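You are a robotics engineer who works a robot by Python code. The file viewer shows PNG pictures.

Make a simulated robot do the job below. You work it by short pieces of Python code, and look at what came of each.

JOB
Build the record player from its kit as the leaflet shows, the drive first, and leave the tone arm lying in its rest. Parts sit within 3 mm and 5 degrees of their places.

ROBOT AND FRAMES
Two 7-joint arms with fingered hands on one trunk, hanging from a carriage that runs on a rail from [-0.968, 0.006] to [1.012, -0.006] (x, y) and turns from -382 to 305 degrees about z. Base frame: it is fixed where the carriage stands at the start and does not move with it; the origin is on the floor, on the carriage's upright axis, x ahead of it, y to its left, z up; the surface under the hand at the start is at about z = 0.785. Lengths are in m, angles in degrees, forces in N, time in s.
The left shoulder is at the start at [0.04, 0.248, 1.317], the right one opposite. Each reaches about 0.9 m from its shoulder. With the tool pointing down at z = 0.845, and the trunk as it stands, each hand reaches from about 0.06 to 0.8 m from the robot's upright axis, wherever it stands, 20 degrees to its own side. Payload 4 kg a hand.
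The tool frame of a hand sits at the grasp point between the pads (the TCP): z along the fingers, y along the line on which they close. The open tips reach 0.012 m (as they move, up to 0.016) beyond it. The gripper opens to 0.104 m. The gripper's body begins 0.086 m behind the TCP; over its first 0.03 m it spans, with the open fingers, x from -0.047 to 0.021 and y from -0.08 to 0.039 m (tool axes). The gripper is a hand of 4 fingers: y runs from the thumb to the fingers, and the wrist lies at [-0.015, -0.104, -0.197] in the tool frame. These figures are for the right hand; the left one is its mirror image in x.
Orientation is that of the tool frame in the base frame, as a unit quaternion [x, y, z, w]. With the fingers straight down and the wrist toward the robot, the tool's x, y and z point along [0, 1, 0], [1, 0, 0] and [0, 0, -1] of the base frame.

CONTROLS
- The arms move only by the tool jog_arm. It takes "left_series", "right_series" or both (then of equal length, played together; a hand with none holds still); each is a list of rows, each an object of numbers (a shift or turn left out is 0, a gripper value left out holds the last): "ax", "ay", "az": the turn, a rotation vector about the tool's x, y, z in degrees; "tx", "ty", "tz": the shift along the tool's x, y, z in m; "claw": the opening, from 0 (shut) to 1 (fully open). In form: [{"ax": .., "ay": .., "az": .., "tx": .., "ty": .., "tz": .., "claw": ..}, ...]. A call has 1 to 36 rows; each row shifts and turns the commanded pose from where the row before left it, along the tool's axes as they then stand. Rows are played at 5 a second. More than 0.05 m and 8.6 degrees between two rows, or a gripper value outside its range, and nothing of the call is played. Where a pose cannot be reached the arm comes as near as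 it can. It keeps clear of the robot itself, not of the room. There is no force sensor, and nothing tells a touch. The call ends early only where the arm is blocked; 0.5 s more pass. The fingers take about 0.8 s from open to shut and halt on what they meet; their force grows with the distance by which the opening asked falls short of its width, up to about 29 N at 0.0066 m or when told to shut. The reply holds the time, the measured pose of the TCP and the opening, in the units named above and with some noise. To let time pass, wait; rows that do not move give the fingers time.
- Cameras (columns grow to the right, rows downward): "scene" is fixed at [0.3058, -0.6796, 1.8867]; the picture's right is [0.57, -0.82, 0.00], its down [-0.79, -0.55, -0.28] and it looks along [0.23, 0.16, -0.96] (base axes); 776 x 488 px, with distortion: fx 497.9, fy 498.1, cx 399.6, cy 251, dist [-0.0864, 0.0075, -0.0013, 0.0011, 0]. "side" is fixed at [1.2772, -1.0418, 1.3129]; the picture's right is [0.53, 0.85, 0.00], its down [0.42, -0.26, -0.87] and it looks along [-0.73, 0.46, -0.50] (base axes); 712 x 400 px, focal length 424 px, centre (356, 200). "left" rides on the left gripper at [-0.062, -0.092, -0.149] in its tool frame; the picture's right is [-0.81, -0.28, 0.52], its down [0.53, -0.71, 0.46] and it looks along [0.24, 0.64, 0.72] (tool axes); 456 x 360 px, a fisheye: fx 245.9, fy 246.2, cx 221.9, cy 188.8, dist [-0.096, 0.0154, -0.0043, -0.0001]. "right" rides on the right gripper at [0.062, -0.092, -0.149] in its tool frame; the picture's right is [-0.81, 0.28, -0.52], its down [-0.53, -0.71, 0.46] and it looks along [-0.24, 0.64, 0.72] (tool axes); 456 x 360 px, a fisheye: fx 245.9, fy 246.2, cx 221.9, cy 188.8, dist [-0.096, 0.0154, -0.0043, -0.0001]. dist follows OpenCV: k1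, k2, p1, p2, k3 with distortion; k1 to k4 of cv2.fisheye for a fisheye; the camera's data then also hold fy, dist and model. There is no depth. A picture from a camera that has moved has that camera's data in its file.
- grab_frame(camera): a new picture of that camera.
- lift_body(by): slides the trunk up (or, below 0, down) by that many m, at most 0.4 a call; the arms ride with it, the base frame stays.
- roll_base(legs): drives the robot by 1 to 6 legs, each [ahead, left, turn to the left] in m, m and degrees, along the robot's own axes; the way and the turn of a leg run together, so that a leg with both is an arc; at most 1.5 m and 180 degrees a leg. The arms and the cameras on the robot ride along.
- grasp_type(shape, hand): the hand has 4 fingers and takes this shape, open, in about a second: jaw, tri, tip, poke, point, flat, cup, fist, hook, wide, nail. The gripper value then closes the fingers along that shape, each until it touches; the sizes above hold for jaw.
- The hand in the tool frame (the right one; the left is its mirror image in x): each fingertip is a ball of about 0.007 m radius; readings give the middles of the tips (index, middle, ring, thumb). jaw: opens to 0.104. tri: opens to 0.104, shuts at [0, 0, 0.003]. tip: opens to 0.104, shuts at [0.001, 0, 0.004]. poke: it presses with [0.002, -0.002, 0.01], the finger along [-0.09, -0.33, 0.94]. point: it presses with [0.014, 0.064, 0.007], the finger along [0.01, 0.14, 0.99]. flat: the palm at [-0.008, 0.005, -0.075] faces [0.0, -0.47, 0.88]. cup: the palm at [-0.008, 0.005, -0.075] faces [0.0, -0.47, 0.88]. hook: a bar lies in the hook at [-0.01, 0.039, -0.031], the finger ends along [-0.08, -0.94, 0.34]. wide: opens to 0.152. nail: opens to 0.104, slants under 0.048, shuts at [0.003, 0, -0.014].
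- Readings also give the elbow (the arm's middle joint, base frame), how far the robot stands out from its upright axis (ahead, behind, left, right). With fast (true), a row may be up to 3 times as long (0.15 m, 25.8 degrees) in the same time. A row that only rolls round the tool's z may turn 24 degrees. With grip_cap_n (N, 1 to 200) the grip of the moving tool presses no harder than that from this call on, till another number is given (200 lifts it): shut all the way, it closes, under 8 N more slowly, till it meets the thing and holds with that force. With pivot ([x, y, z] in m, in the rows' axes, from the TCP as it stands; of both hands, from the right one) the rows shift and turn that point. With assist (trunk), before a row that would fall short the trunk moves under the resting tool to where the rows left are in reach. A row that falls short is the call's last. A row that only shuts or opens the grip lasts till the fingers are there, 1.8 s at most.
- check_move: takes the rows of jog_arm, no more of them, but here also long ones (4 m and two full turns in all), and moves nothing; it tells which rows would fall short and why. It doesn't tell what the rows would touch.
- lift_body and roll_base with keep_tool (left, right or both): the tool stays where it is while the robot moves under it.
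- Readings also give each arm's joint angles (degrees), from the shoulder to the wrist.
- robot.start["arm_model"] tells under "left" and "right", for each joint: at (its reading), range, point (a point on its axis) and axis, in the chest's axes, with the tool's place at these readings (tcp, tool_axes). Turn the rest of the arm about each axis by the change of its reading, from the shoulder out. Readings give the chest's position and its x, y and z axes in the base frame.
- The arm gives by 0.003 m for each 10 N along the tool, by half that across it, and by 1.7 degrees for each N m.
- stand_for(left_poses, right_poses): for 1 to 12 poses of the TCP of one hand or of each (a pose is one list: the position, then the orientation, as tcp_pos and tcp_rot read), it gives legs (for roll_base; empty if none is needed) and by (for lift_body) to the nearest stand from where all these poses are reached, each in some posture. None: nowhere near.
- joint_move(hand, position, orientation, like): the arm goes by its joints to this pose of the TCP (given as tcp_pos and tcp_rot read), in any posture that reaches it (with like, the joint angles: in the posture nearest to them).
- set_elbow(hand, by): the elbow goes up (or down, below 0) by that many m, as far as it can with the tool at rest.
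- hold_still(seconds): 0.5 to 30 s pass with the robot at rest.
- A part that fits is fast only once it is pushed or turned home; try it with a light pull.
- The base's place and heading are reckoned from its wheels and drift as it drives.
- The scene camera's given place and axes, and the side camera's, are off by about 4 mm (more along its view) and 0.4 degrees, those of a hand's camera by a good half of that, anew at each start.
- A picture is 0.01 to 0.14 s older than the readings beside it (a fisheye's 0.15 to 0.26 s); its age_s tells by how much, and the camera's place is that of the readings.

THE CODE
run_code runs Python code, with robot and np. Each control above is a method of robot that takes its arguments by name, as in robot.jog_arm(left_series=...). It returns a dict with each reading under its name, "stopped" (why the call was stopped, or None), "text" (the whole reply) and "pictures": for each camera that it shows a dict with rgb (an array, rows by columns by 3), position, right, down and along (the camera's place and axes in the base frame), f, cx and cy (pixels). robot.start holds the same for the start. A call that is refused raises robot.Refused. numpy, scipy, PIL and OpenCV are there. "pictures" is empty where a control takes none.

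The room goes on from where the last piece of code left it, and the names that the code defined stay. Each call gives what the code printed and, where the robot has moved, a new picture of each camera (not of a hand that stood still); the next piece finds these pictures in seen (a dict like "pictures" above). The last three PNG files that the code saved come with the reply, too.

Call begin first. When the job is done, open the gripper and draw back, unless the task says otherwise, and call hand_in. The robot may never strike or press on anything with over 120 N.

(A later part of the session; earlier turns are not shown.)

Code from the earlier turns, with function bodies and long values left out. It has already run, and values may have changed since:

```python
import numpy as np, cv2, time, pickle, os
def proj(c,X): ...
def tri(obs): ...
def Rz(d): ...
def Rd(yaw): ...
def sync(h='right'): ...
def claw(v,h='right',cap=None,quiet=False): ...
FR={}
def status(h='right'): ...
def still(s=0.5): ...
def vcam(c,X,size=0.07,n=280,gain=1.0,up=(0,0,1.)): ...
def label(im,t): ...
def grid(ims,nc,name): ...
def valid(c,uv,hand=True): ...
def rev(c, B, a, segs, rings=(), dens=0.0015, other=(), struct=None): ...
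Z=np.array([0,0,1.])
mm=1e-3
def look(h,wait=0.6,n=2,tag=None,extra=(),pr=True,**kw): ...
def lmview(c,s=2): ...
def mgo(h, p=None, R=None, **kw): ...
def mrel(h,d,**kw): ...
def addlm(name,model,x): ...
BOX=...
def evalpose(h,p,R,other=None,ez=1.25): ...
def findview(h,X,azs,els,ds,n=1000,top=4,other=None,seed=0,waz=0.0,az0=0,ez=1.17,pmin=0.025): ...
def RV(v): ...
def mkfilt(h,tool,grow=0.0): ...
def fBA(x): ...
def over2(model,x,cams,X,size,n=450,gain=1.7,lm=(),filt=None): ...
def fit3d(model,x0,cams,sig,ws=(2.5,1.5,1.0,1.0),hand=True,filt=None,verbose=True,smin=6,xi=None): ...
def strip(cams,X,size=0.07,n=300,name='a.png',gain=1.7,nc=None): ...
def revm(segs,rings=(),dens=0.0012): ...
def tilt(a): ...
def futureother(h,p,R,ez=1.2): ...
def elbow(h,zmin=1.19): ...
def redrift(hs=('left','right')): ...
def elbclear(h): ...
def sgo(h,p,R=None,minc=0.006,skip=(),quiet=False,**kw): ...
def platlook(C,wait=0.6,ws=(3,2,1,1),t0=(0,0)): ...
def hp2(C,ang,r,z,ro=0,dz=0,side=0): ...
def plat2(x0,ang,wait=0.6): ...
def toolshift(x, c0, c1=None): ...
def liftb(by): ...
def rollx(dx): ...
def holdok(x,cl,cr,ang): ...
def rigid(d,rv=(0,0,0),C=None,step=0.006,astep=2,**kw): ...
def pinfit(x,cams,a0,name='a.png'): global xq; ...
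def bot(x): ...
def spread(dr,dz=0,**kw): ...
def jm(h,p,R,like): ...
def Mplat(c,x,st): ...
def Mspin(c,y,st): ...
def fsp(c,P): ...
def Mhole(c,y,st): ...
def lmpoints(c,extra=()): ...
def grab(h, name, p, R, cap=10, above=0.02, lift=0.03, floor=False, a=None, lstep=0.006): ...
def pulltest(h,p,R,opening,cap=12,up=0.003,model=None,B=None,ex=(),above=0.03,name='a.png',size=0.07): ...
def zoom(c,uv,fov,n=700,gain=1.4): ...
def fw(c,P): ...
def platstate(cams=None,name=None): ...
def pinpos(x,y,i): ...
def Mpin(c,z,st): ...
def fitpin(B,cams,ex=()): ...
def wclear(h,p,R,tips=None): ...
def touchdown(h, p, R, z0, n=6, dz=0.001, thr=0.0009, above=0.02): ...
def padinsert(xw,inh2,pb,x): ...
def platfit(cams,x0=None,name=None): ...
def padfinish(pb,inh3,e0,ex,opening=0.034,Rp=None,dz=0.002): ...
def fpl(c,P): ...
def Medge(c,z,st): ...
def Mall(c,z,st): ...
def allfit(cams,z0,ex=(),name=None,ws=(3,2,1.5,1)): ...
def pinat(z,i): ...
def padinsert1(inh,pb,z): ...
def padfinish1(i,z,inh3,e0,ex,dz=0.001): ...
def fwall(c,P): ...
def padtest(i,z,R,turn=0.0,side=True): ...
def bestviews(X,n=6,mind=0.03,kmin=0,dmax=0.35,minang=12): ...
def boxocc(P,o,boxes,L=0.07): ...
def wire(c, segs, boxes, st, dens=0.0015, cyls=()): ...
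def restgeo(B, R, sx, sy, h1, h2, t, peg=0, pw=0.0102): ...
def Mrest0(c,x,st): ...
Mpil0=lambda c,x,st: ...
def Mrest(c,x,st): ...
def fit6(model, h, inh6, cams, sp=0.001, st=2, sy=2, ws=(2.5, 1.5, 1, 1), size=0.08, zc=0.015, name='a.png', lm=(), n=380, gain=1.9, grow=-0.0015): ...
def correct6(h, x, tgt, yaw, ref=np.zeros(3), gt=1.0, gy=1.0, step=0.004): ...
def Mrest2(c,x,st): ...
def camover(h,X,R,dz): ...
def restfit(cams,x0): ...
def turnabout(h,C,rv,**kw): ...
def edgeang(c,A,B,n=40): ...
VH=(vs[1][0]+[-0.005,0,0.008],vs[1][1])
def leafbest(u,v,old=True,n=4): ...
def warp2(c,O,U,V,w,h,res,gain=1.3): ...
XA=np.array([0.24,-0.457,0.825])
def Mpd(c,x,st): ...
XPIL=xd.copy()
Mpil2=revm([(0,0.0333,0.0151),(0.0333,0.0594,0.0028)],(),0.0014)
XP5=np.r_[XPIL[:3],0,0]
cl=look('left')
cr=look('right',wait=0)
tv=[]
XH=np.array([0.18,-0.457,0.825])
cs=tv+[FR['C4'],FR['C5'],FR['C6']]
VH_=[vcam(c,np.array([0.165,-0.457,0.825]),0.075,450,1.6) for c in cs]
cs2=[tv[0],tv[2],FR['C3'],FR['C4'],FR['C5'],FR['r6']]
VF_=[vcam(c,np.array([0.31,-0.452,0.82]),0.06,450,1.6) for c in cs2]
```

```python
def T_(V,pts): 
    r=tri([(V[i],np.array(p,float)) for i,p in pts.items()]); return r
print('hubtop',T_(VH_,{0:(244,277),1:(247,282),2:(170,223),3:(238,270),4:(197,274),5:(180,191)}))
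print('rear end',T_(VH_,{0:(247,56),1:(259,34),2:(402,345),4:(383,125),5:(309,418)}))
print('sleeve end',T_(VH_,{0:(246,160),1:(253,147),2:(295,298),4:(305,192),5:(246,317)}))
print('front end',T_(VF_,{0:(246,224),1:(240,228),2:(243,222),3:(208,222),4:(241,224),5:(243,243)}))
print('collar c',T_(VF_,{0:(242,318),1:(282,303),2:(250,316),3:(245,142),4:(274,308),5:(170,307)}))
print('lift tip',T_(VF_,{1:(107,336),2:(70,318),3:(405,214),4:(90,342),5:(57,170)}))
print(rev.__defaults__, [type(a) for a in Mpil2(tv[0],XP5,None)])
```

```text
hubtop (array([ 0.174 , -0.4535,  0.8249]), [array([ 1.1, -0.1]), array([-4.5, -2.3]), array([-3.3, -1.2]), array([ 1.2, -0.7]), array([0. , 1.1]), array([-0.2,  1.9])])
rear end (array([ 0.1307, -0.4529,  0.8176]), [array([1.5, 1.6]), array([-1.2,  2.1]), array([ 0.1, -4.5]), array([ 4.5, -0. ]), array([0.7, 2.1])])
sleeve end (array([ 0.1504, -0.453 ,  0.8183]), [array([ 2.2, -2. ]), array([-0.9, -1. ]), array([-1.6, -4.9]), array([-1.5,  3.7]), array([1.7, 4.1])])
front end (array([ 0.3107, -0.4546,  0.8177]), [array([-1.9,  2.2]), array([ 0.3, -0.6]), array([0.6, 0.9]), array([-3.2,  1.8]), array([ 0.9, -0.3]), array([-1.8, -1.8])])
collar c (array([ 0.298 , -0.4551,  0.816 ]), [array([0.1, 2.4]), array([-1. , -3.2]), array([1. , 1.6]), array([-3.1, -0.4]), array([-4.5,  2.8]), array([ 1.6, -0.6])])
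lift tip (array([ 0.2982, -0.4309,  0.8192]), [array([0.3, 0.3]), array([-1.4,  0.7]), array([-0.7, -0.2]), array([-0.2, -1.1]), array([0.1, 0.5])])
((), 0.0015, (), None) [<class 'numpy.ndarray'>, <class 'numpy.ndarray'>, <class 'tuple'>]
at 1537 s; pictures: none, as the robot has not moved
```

```python
def cylocc(P,o,cyls,L=0.05,eps=0.00025):
    d=np.asarray(o)-P; d/=np.linalg.norm(d,axis=1)[:,None]; ts=np.r_[np.arange(0.0,0.012,0.0007),np.arange(0.012,L,0.0015)]
    Q=P[:,None]+ts[None,:,None]*d[:,None]; hid=np.zeros(len(P),bool)
    for A,B,r in cyls:
        a=B-A; l=np.linalg.norm(a); a=a/l; s=(Q-A)@a; rr=np.linalg.norm((Q-A)-s[...,None]*a,axis=2)
        hid|=((s>eps*0.3)&(s<l-eps*0.3)&(rr<r-eps)).any(1)
    return hid
def ring_(C,r,u,v,n):
    t=np.arange(n)*2*np.pi/n; c_,s_=np.cos(t)[:,None],np.sin(t)[:,None]; return C+r*(c_*u+s_*v),-s_*u+c_*v
def shapes(c,O,Q,cyls,st,rings=(),segs=(),boxes=(),dens=0.0013,occ=(),nmax=30):
    # all in part axes; cyls (A,B,r,ends); rings (C,axis,r); segs (A,B); boxes (lo,hi)
    o=Q.T@(np.asarray(c['position'])-O); L_=[]; ns=[] if st is None else st[0]; k=0
    def N(l,lo=3,hi=nmax):
        nonlocal k
        if st is None: ns.append(int(np.clip(l/dens,lo,hi)))
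        k+=1; return ns[k-1]
    def uv_(a):
        u=np.cross(a,[0.3,0.5,0.81]); u/=np.linalg.norm(u); return u,np.cross(a,u)
    for cy in cyls:
        A,B,r=np.array(cy[0],float),np.array(cy[1],float),cy[2]; ends=cy[3] if len(cy)>3 else (1,1); l=np.linalg.norm(B-A); a=(B-A)/l; u,v=uv_(a)
        w=o-A; w-=(w@a)*a; D=np.linalg.norm(w); w/=D; n=N(l); cs_=min(1,r/D); sn=np.sqrt(1-cs_**2)
        for s in(1,-1):
            e=r*(cs_*w+s*sn*np.cross(a,w)); t=np.linspace(0.08,0.92,n)[:,None]; L_.append((A+e+t*(B-A),np.tile(a,(n,1))))
        for E,f in((A,ends[0]),(B,ends[1])):
            if f: L_.append(ring_(E,r,u,v,N(2*np.pi*r,8,48)))
    for C,a,r in rings:
        u,v=uv_(np.array(a,float)); L_.append(ring_(np.array(C,float),r,u,v,N(2*np.pi*r,8,48)))
    sg=list(segs)
    for lo,hi in boxes:
        for i in range(3):
            for a_ in(lo,hi):
                for b_ in(lo,hi):
                    A=np.zeros(3); A[(i+1)%3]=a_[(i+1)%3]; A[(i+2)%3]=b_[(i+2)%3]; B=A.copy(); A[i]=lo[i]; B[i]=hi[i]; sg.append((A,B))
    for A,B in sg:
        A,B=np.array(A,float),np.array(B,float); l=np.linalg.norm(B-A); n=N(l,2); t=np.linspace(0.15,0.85,n)[:,None]; L_.append((A+t*(B-A),np.tile((B-A)/l,(n,1))))
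    P=np.vstack([a for a,b in L_]); T=np.vstack([b for a,b in L_])
    if st is None:
        hid=cylocc(P,o,[(np.array(cy[0],float),np.array(cy[1],float),cy[2]) for cy in list(cyls)+list(occ)])
        if len(boxes):
            d=o-P; d/=np.linalg.norm(d,axis=1)[:,None]; S=P[:,None]+np.arange(0,0.04,0.0005)[None,:,None]*d[:,None]
            for lo,hi in boxes: hid|=((S>np.array(lo)+0.00015)&(S<np.array(hi)-0.00015)).all(2).any(1)
        st=(ns,~hid)
    return O+P[st[1]]@Q.T,T[st[1]]@Q.T,st
def Q6(x): return RV([x[3],x[4],0])@Rz(x[5])
# dims: rh,hh,rhole,zt,rt,xc0,xc1,rc,xf,rf,xs,rs,xr,rr,ylift,zlift
DA=np.array([10.3,16,3.1,8.5,4.0,119.5,128.3,5.5,136.8,2.5,23.7,5.2,43.5,4.0,24,2.0])*mm
def armgeo(d):
    rh,hh,rho,zt,rt,c0,c1,rc,xf,rf,xs,rs,xr,rr,yl,zl=d
    cy=[((0,0,0),(0,0,hh),rh),((rh-0.001,0,zt),(c0,0,zt),rt,(0,1)),((c0,0,zt),(c1,0,zt),rc),((c1,0,zt),(xf,0,zt),rf,(0,1)),((-rh+0.001,0,zt),(-xs,0,zt),rs,(0,1)),((-xs,0,zt),(-xr,0,zt),rr,(0,1))]
    cm=(c0+c1)/2
    return dict(cyls=cy,rings=[((0,0,hh),(0,0,1),rho)],boxes=[((cm-0.0025,rc-0.0005,zt+zl-0.001),(cm+0.0025,yl,zt+zl+0.001))])
def MarmD(c,x,st): return shapes(c,x[:3],Q6(x),st=st,**armgeo(x[6:]))
x0=np.r_[0.174,-0.4535,0.809,0,0,-0.5,DA]
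cams=tv+[FR['C3'],FR['C4'],FR['C5'],FR['C6'],FR['r6']]
xa=fit3d(MarmD,x0,cams,np.r_[0.001,0.001,0.002,2,1,1,np.array([1,2,0.5,2,0.5,1,1,0.5,1,0.5,1,0.5,1,0.5,1,1.5])*mm],hand=True,ws=(2.5,1.5,1,1))
print(xa[:6],(xa[6:]*1e3).round(1))
ims=[]
for c in (tv[0],tv[2],FR['C4'],FR['C6']): ims+=over2(MarmD,xa,[c],np.array([0.165,-0.454,0.818]),0.075,n=400)[1:]
for c in (tv[0],tv[2],FR['C4'],FR['r6']): ims+=over2(MarmD,xa,[c],np.array([0.298,-0.45,0.818]),0.06,n=400)[1:]
grid(ims,4,'a.png')
```

```text
fit n [330, 168, 302, 175, 247, 318, 312, 156] med 0.25
[ 0.1741 -0.4535  0.8069 -0.3223 -0.3478 -0.682 ] [ 10.9  17.4   3.2   8.    3.9 118.9 128.3   5.6 137.2   1.3  23.9   5.2  43.8   3.4  24.4   3.2]
at 1537 s; pictures: a.png
```

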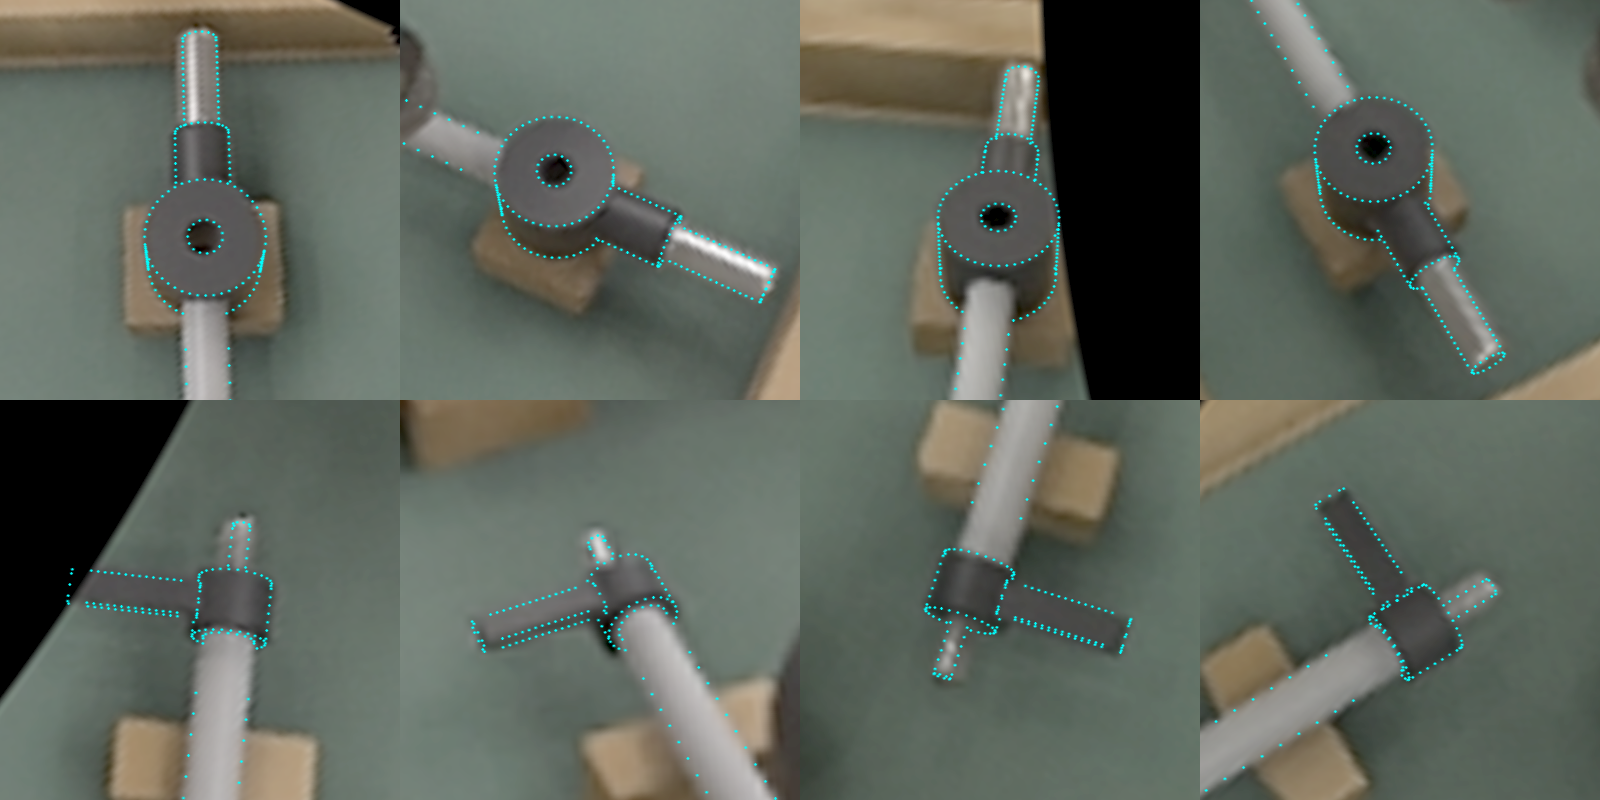

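```python
DA=np.array([10.9,17.8,3.2,8.7,3.95,118.9,128.3,5.6,137.2,2.4,23.9,5.2,43.8,3.9,24.4,3.2])*mm
def Marm(c,x,st): return shapes(c,x[:3],Q6(x),st=st,**armgeo(DA))
XA0=np.r_[0.1741,-0.4535,0.8066,0,0,-0.68]
addlm('tonearm',Marm,XA0)
mrel('left',[0,0,0.02],quiet=True); rollx(-0.08); sync('left'); sync('right')
claw(0.044/0.104,'left',cap=10,quiet=True)
RA=Rd(-90.7); PA=XA0[:3]+[0,0,0.0135]-RA@np.array([0.0004,-0.0011,0]); print(PA)
sgo('left',PA+0.04*Z,RA); c=look('left'); print(elbclear('left'))
grid(over2(Marm,XA0,[c],XA0[:3]+0.01*Z,0.12,n=500),2,'a.png')
```

```text
roll -> [-0.0875, -0.0004, -90.7] None dt 1.5
[ 0.1737 -0.4546  0.8201]
   guard left elbow 1.319 -> 1.336 clear 0.156
L t 1542.1 pos [ 0.1727 -0.4538  0.8622] err [-1.   1.3  2.1] rot [-0.1  0.2 -0.3] w 0.0437 q [92, 49, -147, 113, 7, -44, 118] chz 1.3531 elbz 1.3362 clr 0.149 
l754 tool [ 0.1732 -0.4539  0.863 ] -cmd [-0.5   0.69  2.93] [-0.05  0.26 -0.28] -avg [-0.1   0.21  0.33] q (127, 0, 0.09)
0.15590179116391278
at 1543 s; pictures: scene, right, left, side, a.png
```

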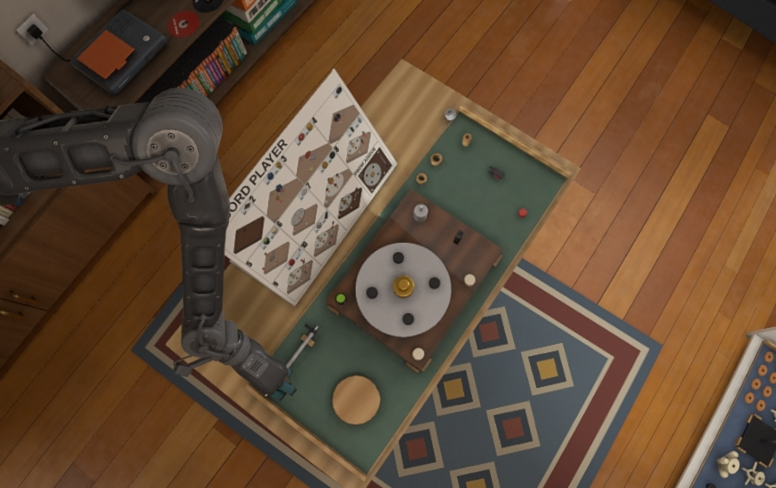

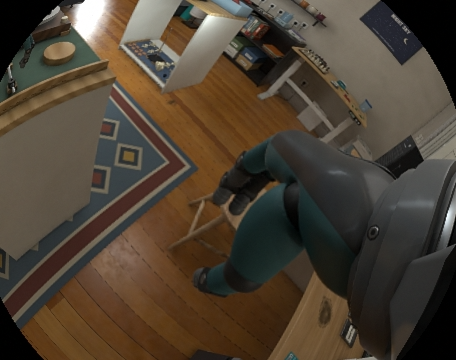

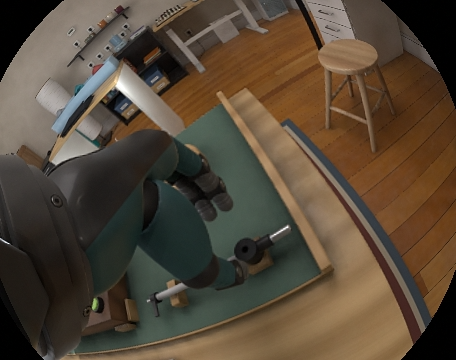

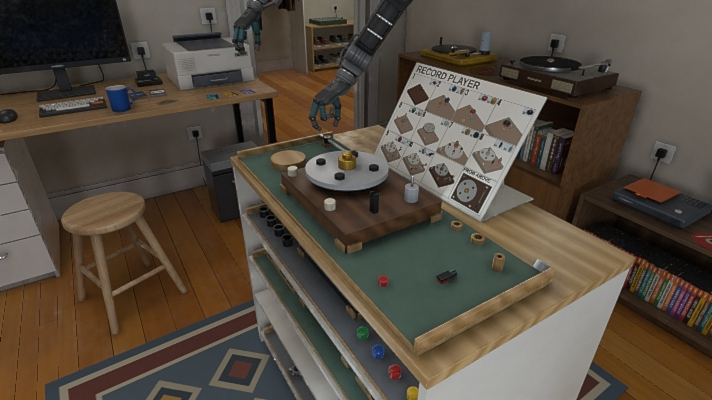

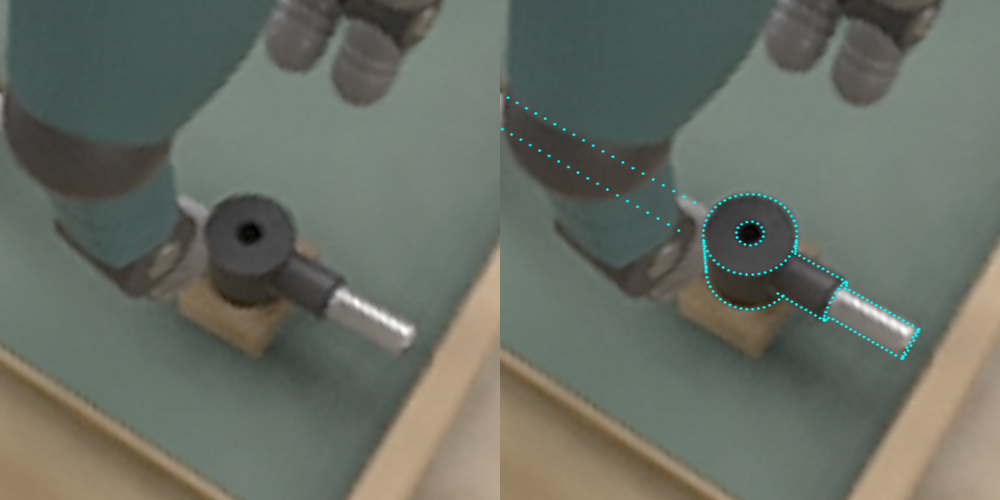

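```python
c0,c1,c2=grab('left','tonearm',PA,RA,cap=16,above=0.02,lift=0.02,lstep=0.004)
print(elbclear('left'))
p,R=c0['tool']; inhA=(R.T@(XA0[:3]-p),R.T@Q6(XA0))
x,inhA2=fit6(Marm,'left',inhA,[c2],sp=0.001,st=2,sy=3,size=0.2,zc=0.01,name='b.png',n=600)
strip([c0,c1,c2],lambda c:c['tool'][0],0.12,450,'a.png',1.6)
```

```text
l757 servo err [-0.71  0.01 -0.15] (78, 0, 0.16)
l758 tool [ 0.174  -0.455   0.8202] -cmd [-0.2  -0.43  1.26] [-0.09  0.32 -0.26] -avg [ 0.18 -0.6   0.37] q (73, 0, 0.15)
shut 0.0109 [[-0.0104, 0.0101, 0.006], [0.0088, 0.0119, 0.0039], [0.0248, -0.0053, -0.0652], [0.0005, -0.0173, 0.0023]]
L t 1552.3 pos [ 0.1741 -0.4548  0.8412] err [-0.1  0.3  2.3] rot [-0.1  0.2 -0.3] w 0.011 q [73, 57, -124, 109, 7, -45, 103] chz 1.3558 elbz 1.2786 clr 0.115 
w 0.0109 [[-0.0085, 0.01, 0.0058], [0.0081, 0.0121, 0.0041], [0.0246, -0.0046, -0.0662], [0.0002, -0.017, 0.0029]]
0.11643104458294302
  fit n [114] med 0.22
l760 part [ 0.1752 -0.453   0.8281] tilt/yaw [ 0.   0.9 -0.8] in hand [ 1.1 -1.9 13.3] tool-cmd [ 0.  -0.3  2.4] [(0, 0, 0)]
at 1553 s; pictures: scene, left, side, b.png, a.png
```

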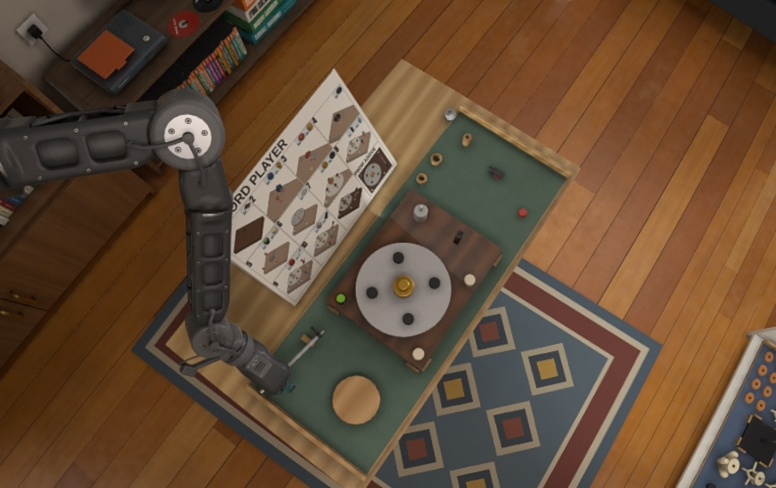

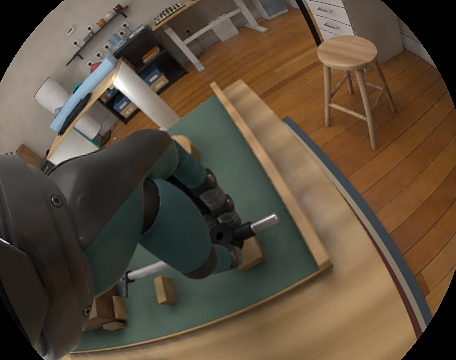

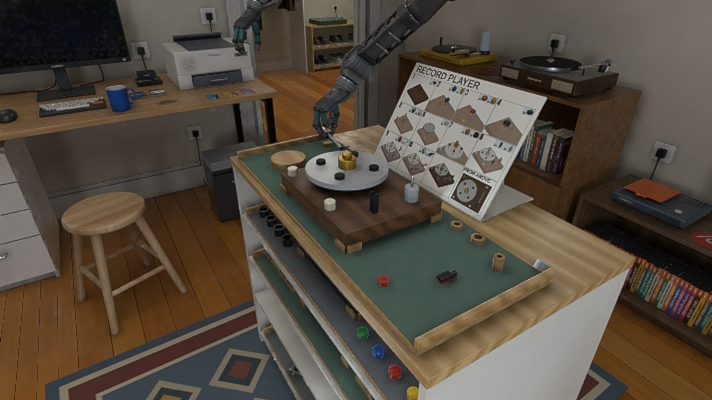

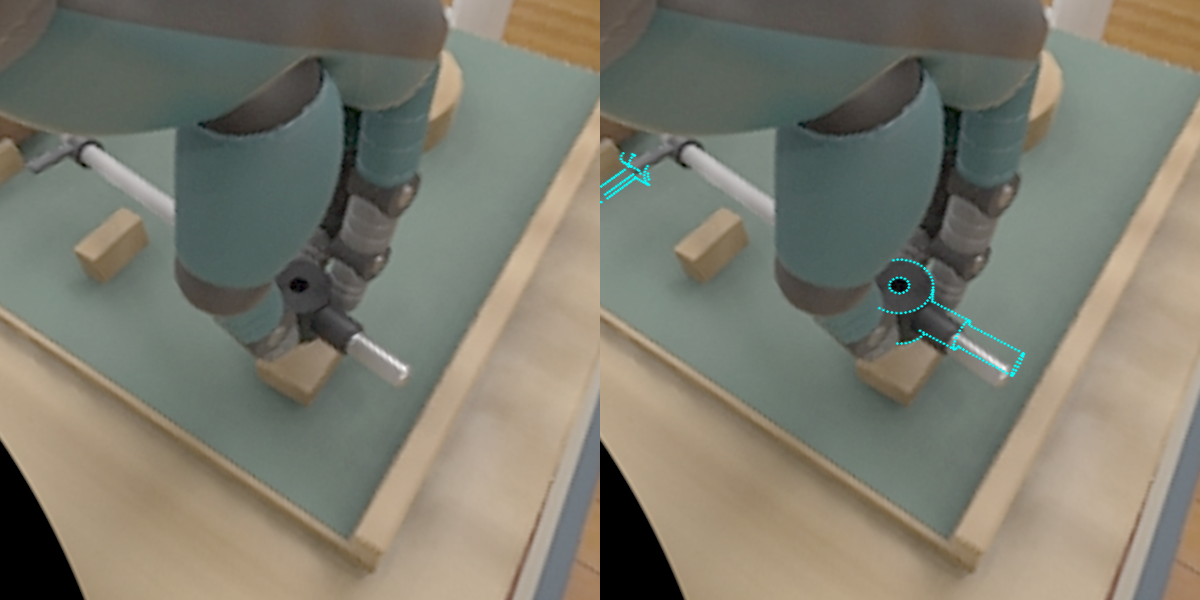

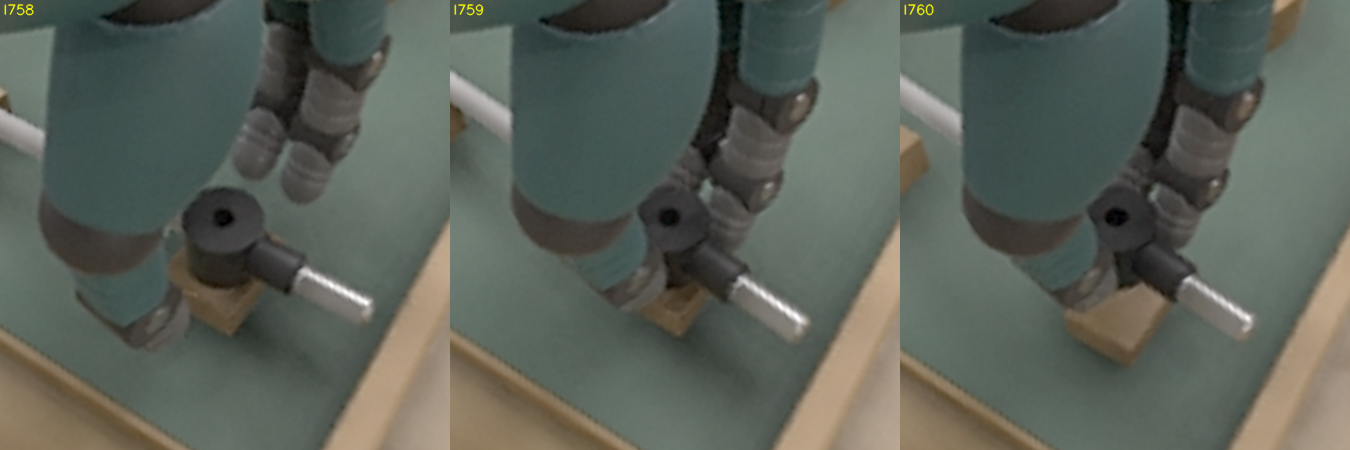

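```python
mrel('left',[0,-0.02,0.05],step=0.01); elbow('left',1.36); print(elbclear('left'))
c3=look('left',pr=False)
def fit6s(model,h,inh6,cams,yaws=(0,),**kw):
    return [fit6(model,h,(inh6[0],inh6[1]@Rz(y)),cams,**kw) for y in yaws]
x,inhA2=fit6(Marm,'left',(inhA[0],inhA[1]@Rz(-7)),[c3],sp=0.001,st=3,sy=3,size=0.24,zc=0.01,name='b.png',n=700,ws=(5,3,2,1,1))
```

```text
L t 1554.5 pos [ 0.1735 -0.473   0.8913] err [-0.7  2.1  2.4] rot [-0.1  0.2 -0.3] w 0.0108 q [79, 60, -123, 113, 16, -46, 95] chz 1.3558 elbz 1.3057 clr 0.150 
L t 1555.8 pos [ 0.1736 -0.4727  0.8911] err [-0.6  2.4  2.2] rot [-0.1  0.5 -0.3] w 0.0108 q [96, 50, -145, 113, 13, -43, 113] chz 1.3595 elbz 1.3544 clr 0.173 
0.18020671328477286
  fit n [123] med 0.23
l761 part [ 0.1749 -0.4711  0.8778] tilt/yaw [ 0.8  0.2 -8.7] in hand [ 1.2 -2.4 13.6] tool-cmd [-0.4  1.1  2.5] [(56, 0, 0.18)]
at 1556 s; pictures: scene, left, side, b.png
```

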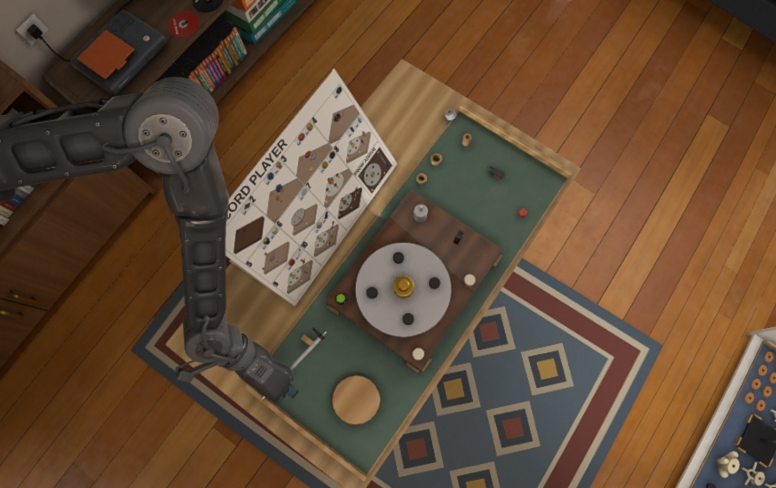

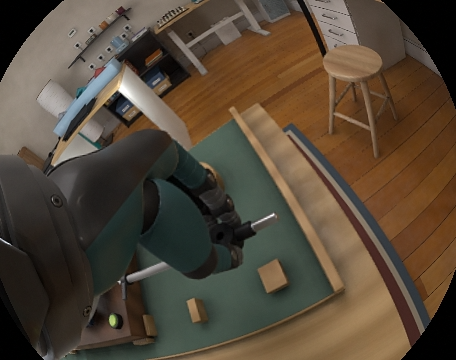

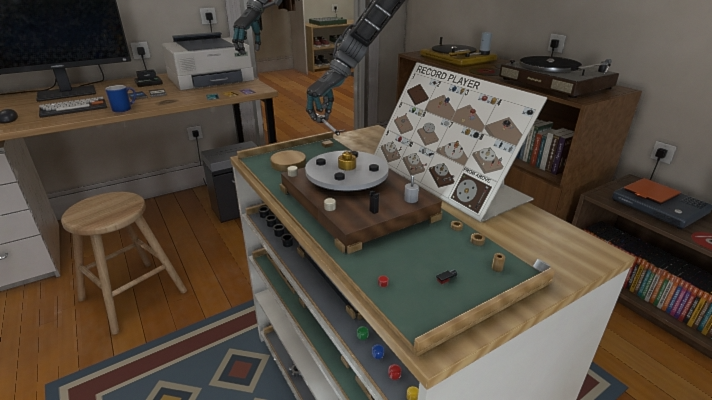

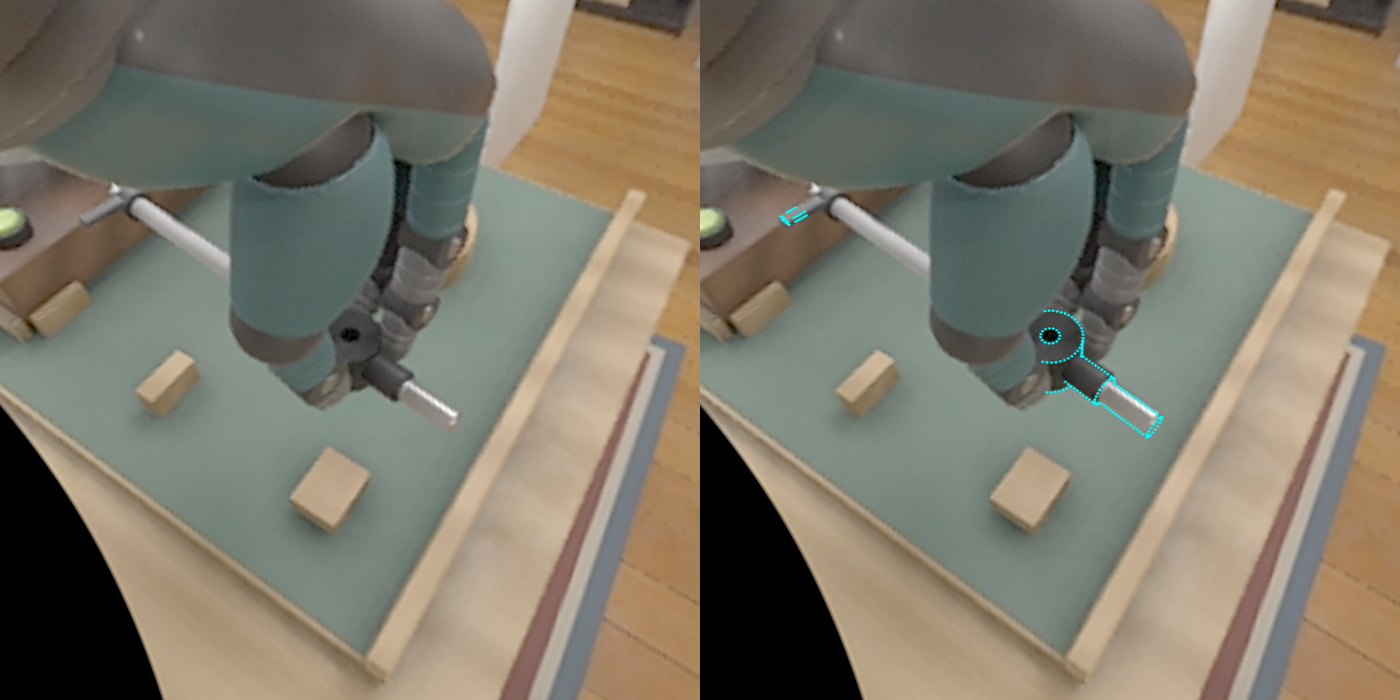

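```python
sgo('left',[0.175,-0.53,0.97]); liftb(0.08); BOX['arm']=(0.155,0.29,-0.47,-0.435,0.813)
rollx(0.80); still(0.5); sync('left'); sync('right')
cl=look('left'); cr=look('right',wait=0); status('left'); status('right')
x,inhA3=fit6(Marm,'left',inhA2,[cl],sp=0.001,st=2,sy=2,size=0.24,zc=0.01,name='b.png',n=500)
RT=Rz(-90.1)@inhA2[1].T; PTA=np.r_[XPIL[:2],0.872]-RT@inhA2[0]; print(PTA,RT)
print(evalpose('left',PTA,RT,None,1.25))
```

```text
L t 1558.4 pos [ 0.174  -0.5289  0.9723] err [-1.   1.6  2.3] rot [ 0.   0.3 -0.2] w 0.0108 q [96, 57, -130, 112, 34, -44, 86] chz 1.3639 elbz 1.366 clr 0.235 
lift 0.08 chest 1.3639 -> 1.4466 t 1559.9
roll -> [0.7122, -0.0038, -90.8] None dt 4.6
l762 tool [ 0.971  -0.5344  1.052 ] -cmd [ 0.8  -0.87 -0.15] [-0.07 -0.03  0.19] -avg [ 0.36 -0.92 -0.1 ] q (309, 0, 0.07)
r763 tool [ 0.4574 -0.4998  1.0907] -cmd [-1.46  0.48 -0.08] [ 0.01  0.08 -0.2 ] -avg [-0.53  0.02 -0.3 ] q (537, 0, 0.05)
L t 1565.6 pos [ 0.9702 -0.534   1.0521] err [0. 0. 0.] rot [0. 0. 0.] w 0.0117 q [96, 57, -130, 112, 33, -44, 87] chz 1.4456 elbz 1.4428 clr 0.385 
R t 1565.6 pos [ 0.4589 -0.5008  1.0908] err [0. 0. 0.] rot [0. 0. 0.] w 0.0566 q [85, 68, -110, 118, 46, -40, 50] chz 1.4456 elbz 1.4222 clr 0.286 
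  fit n [132] med 0.23
l762 part [ 0.9719 -0.532   1.0387] tilt/yaw [ 1.   1.4 -6.6] in hand [ 0.9 -2.5 13.2] tool-cmd [ 0.8 -0.9 -0.1] [(309, 0, 0.07)]
[ 0.6394 -0.4958  0.8856] [[ 0.132  -0.9911 -0.0146]
 [-0.9913 -0.132  -0.0008]
 [-0.0011  0.0146 -0.9999]]
{'env': (np.float64(-0.008), 'pillar'), 'pair': np.float64(0.15), 'q': array([  59.,   11., -105.,   60.,  103.,  -27.,  -48.]), 'e': np.float64(0.0), 'aenv': np.float64(0.151), 'apair': np.float64(0.206), 'elb': array([ 0.99, -0.32,  1.27])}
at 1566 s; pictures: scene, right, left, side, b.png
```

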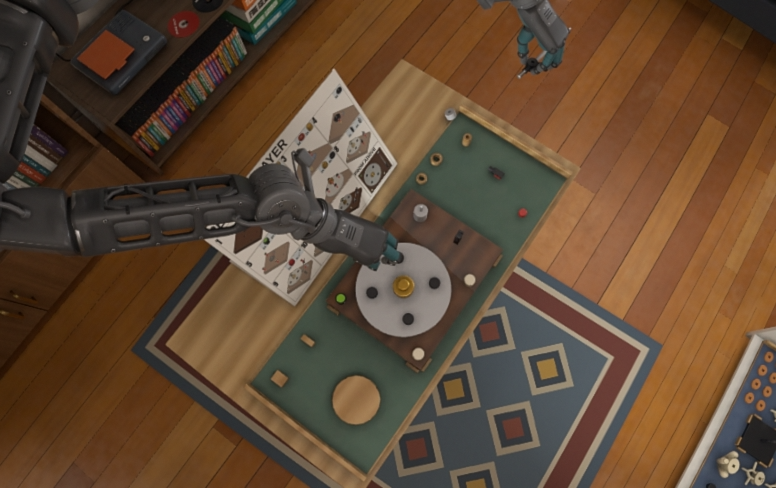

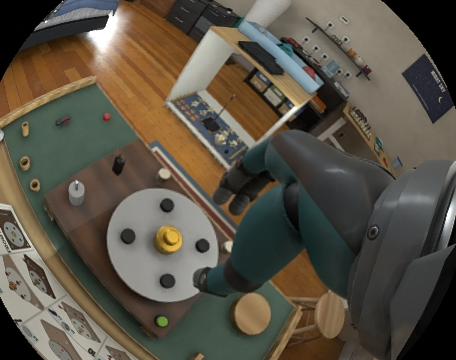

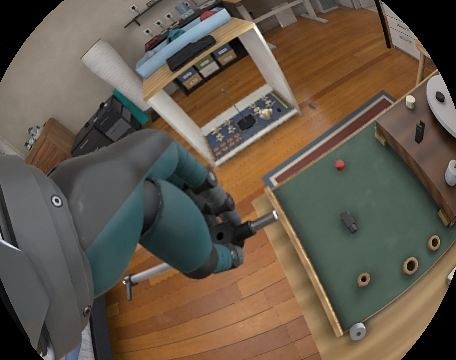

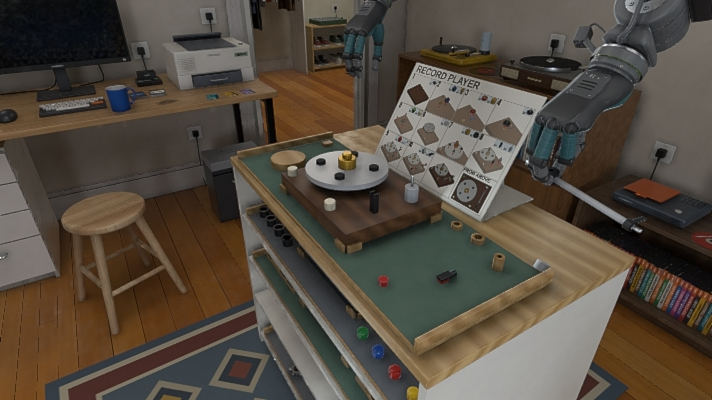

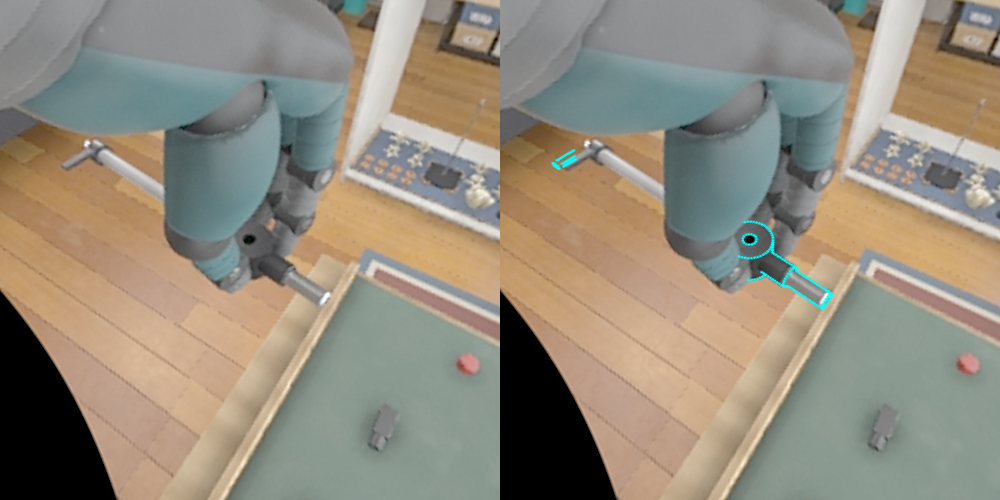

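```python
redrift(); liftb(-0.10)
sgo('left',[0.80,-0.50,0.96],RT,astep=6)
elbow('left',1.25)
fo=futureother('left',PTA,RT,1.25)+futureother('left',PTA+0.04*Z,RT,1.25)
tube=[(np.array([0.642,y,z]),0.012) for y in np.arange(-0.64,-0.45,0.015) for z in (0.885,0.92)]
print(type(fo[0]),fo[0])
```

```text
l764 tool [ 0.9709 -0.5352  1.0516] -cmd [ 0.72 -1.71 -0.52] [ 0.05 -0.01  0.16] -avg [ 0.24 -1.76 -0.47] q (309, 0, 0.08)
    [ 0.24 -1.76 -0.47] [ 0.08 -0.01  0.05]
r765 tool [ 0.4572 -0.5001  1.0904] -cmd [-1.73  0.24 -0.35] [ 0.07  0.02 -0.2 ] -avg [-0.8  -0.21 -0.57] q (535, 0, 0.05)
    [-0.8  -0.21 -0.57] [ 0.07 -0.01 -0.05]
lift -0.1 chest 1.4456 -> 1.3493 t 1568.6
L t 1572.8 pos [ 0.7995 -0.4999  0.9601] err [-0.5  0.6  0.1] rot [ 0.2 -0.   0.1] w 0.0118 q [82, 44, -109, 97, 109, -35, -45] chz 1.3442 elbz 1.3014 clr 0.314 
  future [  75.   17. -111.   79.   99.  -27.  -29.] 0.0
  future [  74.   21. -104.   84.   92.  -34.  -24.] 0.0
<class 'tuple'> (array([ 0.6276, -0.489 ,  0.8813]), np.float64(0.0085))
at 1573 s; pictures: scene, right, left, side
```

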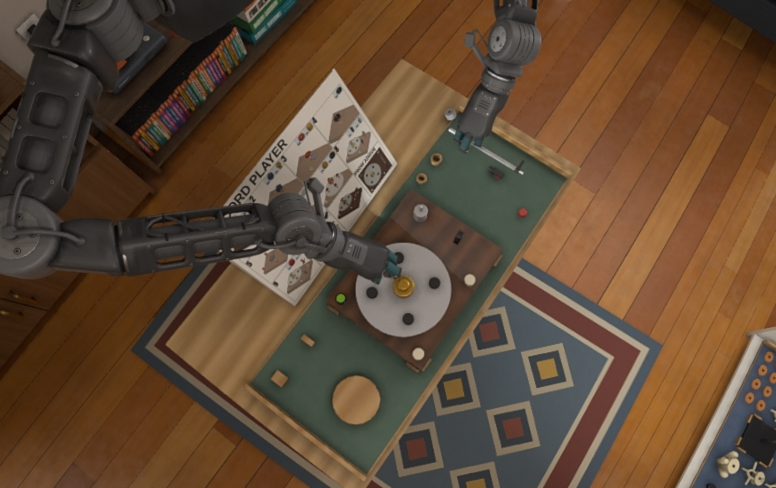

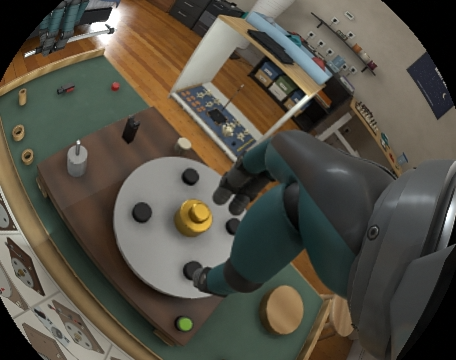

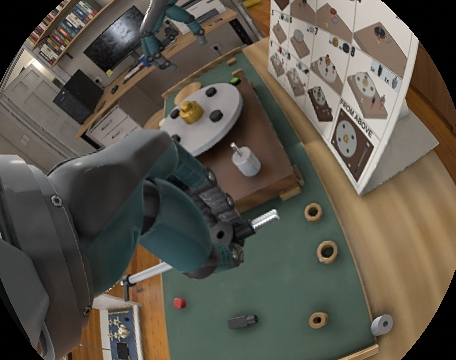

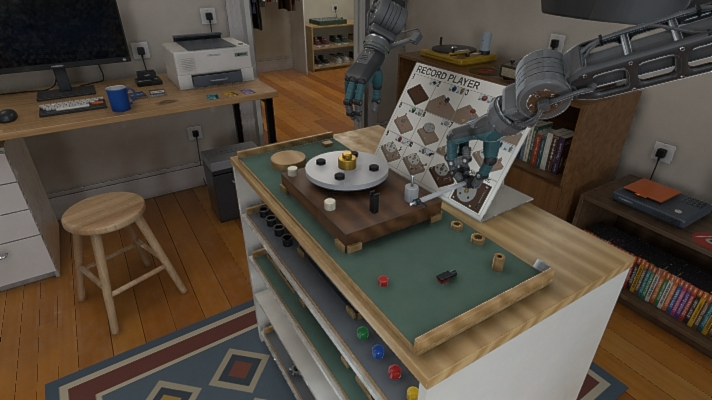

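```python
XV=np.array([0.642,-0.53,0.895])
vs=findview('right',XV,(170,250),(8,30),(0.12,0.19),n=2500,top=6,other=fo+tube,waz=0.004,az0=215)
print(VH)
print(evalpose('right',*VH,fo+tube,1.2))
```

```text
none of 2
(array([ 0.5827, -0.6275,  0.9603]), array([[ 0.1208,  0.8111,  0.5723],
       [ 0.7201,  0.3252, -0.6129],
       [-0.6832,  0.4862, -0.5448]]))
{'env': (np.float64(0.025), 'spindle'), 'pair': np.float64(0.035), 'q': array([ 57.,  40., -88.,  64.,   0.,  48.,  16.]), 'e': np.float64(0.0), 'aenv': np.float64(0.086), 'apair': np.float64(0.171), 'elb': array([ 0.27, -0.26,  1.2 ])}
at 1573 s; pictures: none, as the robot has not moved
```

```python
sgo('right',[0.44,-0.52,1.12],Rd(-70))
jm('right',VH[0]+[-0.03,0,0.16],VH[1],[57,40,-88,64,0,48,16])
sgo('right',VH[0]+[-0.01,0,0.0],VH[1],step=0.02); elbow('right',1.2)
cr=look('right')
```

```text
R t 1574.5 pos [ 0.438  -0.5206  1.1194] err [-2.  -0.1 -0.6] rot [-0.1 -0.1 -0.1] w 0.0566 q [96, 73, -102, 119, 69, -52, 34] chz 1.3474 elbz 1.3543 clr 0.299 
R t 1577.8 pos [ 0.5521 -0.6279  1.1201] err [-0.6 -0.4 -0.2] rot [-0.2 -0.   0.2] w 0.0566 q [72, 54, -89, 83, -5, 43, 33] chz 1.3452 elbz 1.2824 clr 0.240 
   guard right elbow 1.197 -> 1.262 clear 0.204
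R t 1582.8 pos [ 0.5728 -0.6277  0.9604] err [0.1 0.3 0.1] rot [-0.2 -0.1  0.1] w 0.0566 q [76, 36, -125, 63, 36, 54, -2] chz 1.3437 elbz 1.2625 clr 0.213 
r766 tool [ 0.5728 -0.6279  0.96  ] -cmd [ 0.05 -0.37 -0.29] [-0.32 -0.04  0.07] -avg [ 0.4  -0.73  0.57] q (404, 0, 0.07)
at 1583 s; pictures: scene, right, side
```

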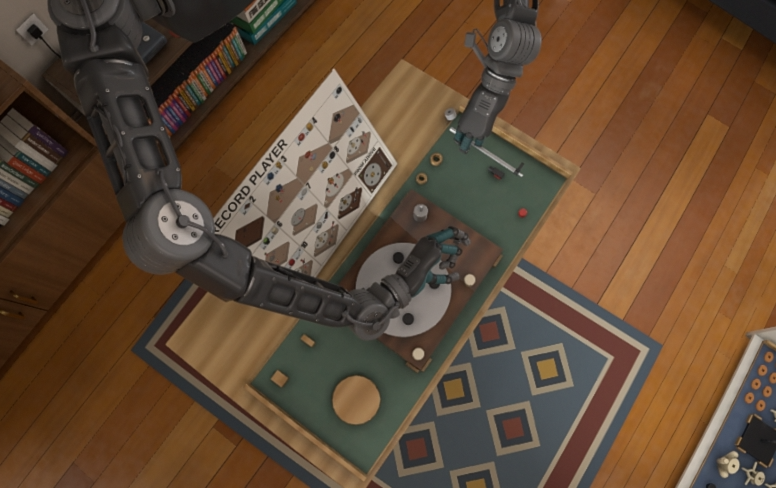

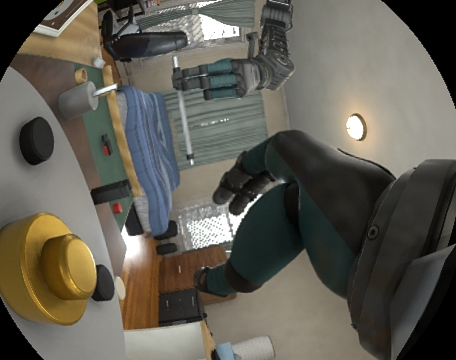

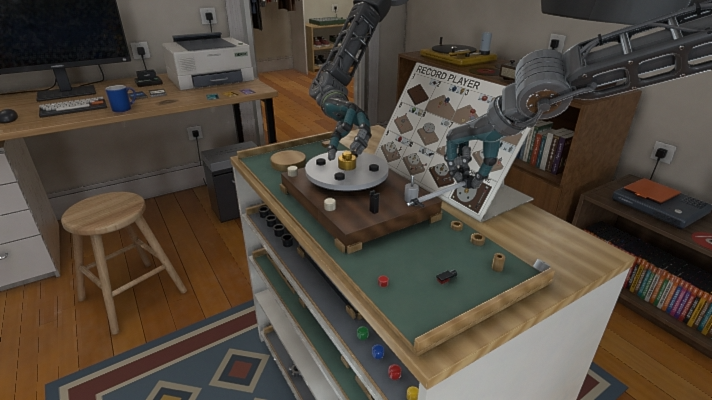

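```python
def fitarm(h,inh6,cams,sp=0.001,st=2,sy=2,ws=(3,2,1,1),name='a.png',gain=1.6,model=None):
    model=model or Marm; p,R=cams[0]['tool']; Q=R@inh6[1]; t=tilt(Q[:,2]); Y=RV([t[0],t[1],0]).T@Q; O=p+R@inh6[0]; x0=np.r_[O,t,np.degrees(np.arctan2(Y[1,0],Y[0,0]))]
    f0=mkfilt(h,(p,R),-0.001)
    def fl(c,P):
        k=f0(c,P)
        if c.get('cam')==h: uv=proj(c,P); k=k|((((P-O)@Q[:,0])>0.07)&(uv[:,0]>122)&(uv[:,0]<160))
        else: k&=valid(c,proj(c,P),True)
        return k
    x=fit3d(model,x0,cams,[sp]*3+[st,st,sy],hand=False,filt=fl,ws=ws)
    new=(R.T@(x[:3]-p),R.T@Q6(x))
    print(cams[0]['tag'],'part',x[:3],'tilt/yaw',x[3:].round(2),'in hand',(new[0]*1e3).round(1),'tool-cmd',((p-cams[0]['cmd'][0])*1e3).round(1),[c['q'] for c in cams if 'q' in c])
    if name:
        ims=over2(model,x,cams,x[:3]+0.002*Z,0.09,n=400,lm=('pillar_in',),filt=fl,gain=gain)+over2(model,x,cams,x[:3]+Q6(x)@[0.105,0,0.0],0.09,n=400,lm=('rest_in',),filt=fl,gain=gain)
        grid(ims,2*len(cams),name)
    return x,new
HB=np.r_[XPIL[:2],0.872]
exA=[(np.r_[HB[:2],0.915],0.025)]+[(np.array([0.642,y,0.915]),0.012) for y in np.arange(-0.63,-0.45,0.015)]
mgo('left',PTA+[0.09,0,0.042],RT,step=0.015); mgo('left',PTA+[0,0,0.040],RT,step=0.012); print(elbclear('left'))
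cl=look('left',pr=False,extra=exA); cr=look('right',wait=0,pr=False,extra=exA)
x,inhA4=fitarm('left',inhA3,[cl,cr],ws=(4,3,2,1,1))
```

```text
L t 1585.7 pos [ 0.7299 -0.4979  0.9268] err [ 0.5 -1.6 -0.8] rot [-0.2 -0.2  0.1] w 0.0125 q [81, 32, -113, 91, 104, -29, -36] chz 1.3467 elbz 1.2907 clr 0.272 
L t 1587.7 pos [ 0.641  -0.4973  0.9261] err [ 1.6 -1.   0.5] rot [-0.2 -0.2  0.1] w 0.0113 q [81, 18, -114, 84, 101, -27, -26] chz 1.3448 elbz 1.2846 clr 0.262 
0.29273377228234343
  fit n [208, 211] med 0.28
l767 part [ 0.6416 -0.4978  0.9123] tilt/yaw [  2.58  -0.86 -91.44] in hand [ 1.1 -1.9 14.1] tool-cmd [ 0.4 -1.2  0.8] [(214, 41, 0.06), (389, 0, 0.08)]
at 1588 s; pictures: scene, left, side, a.png
```

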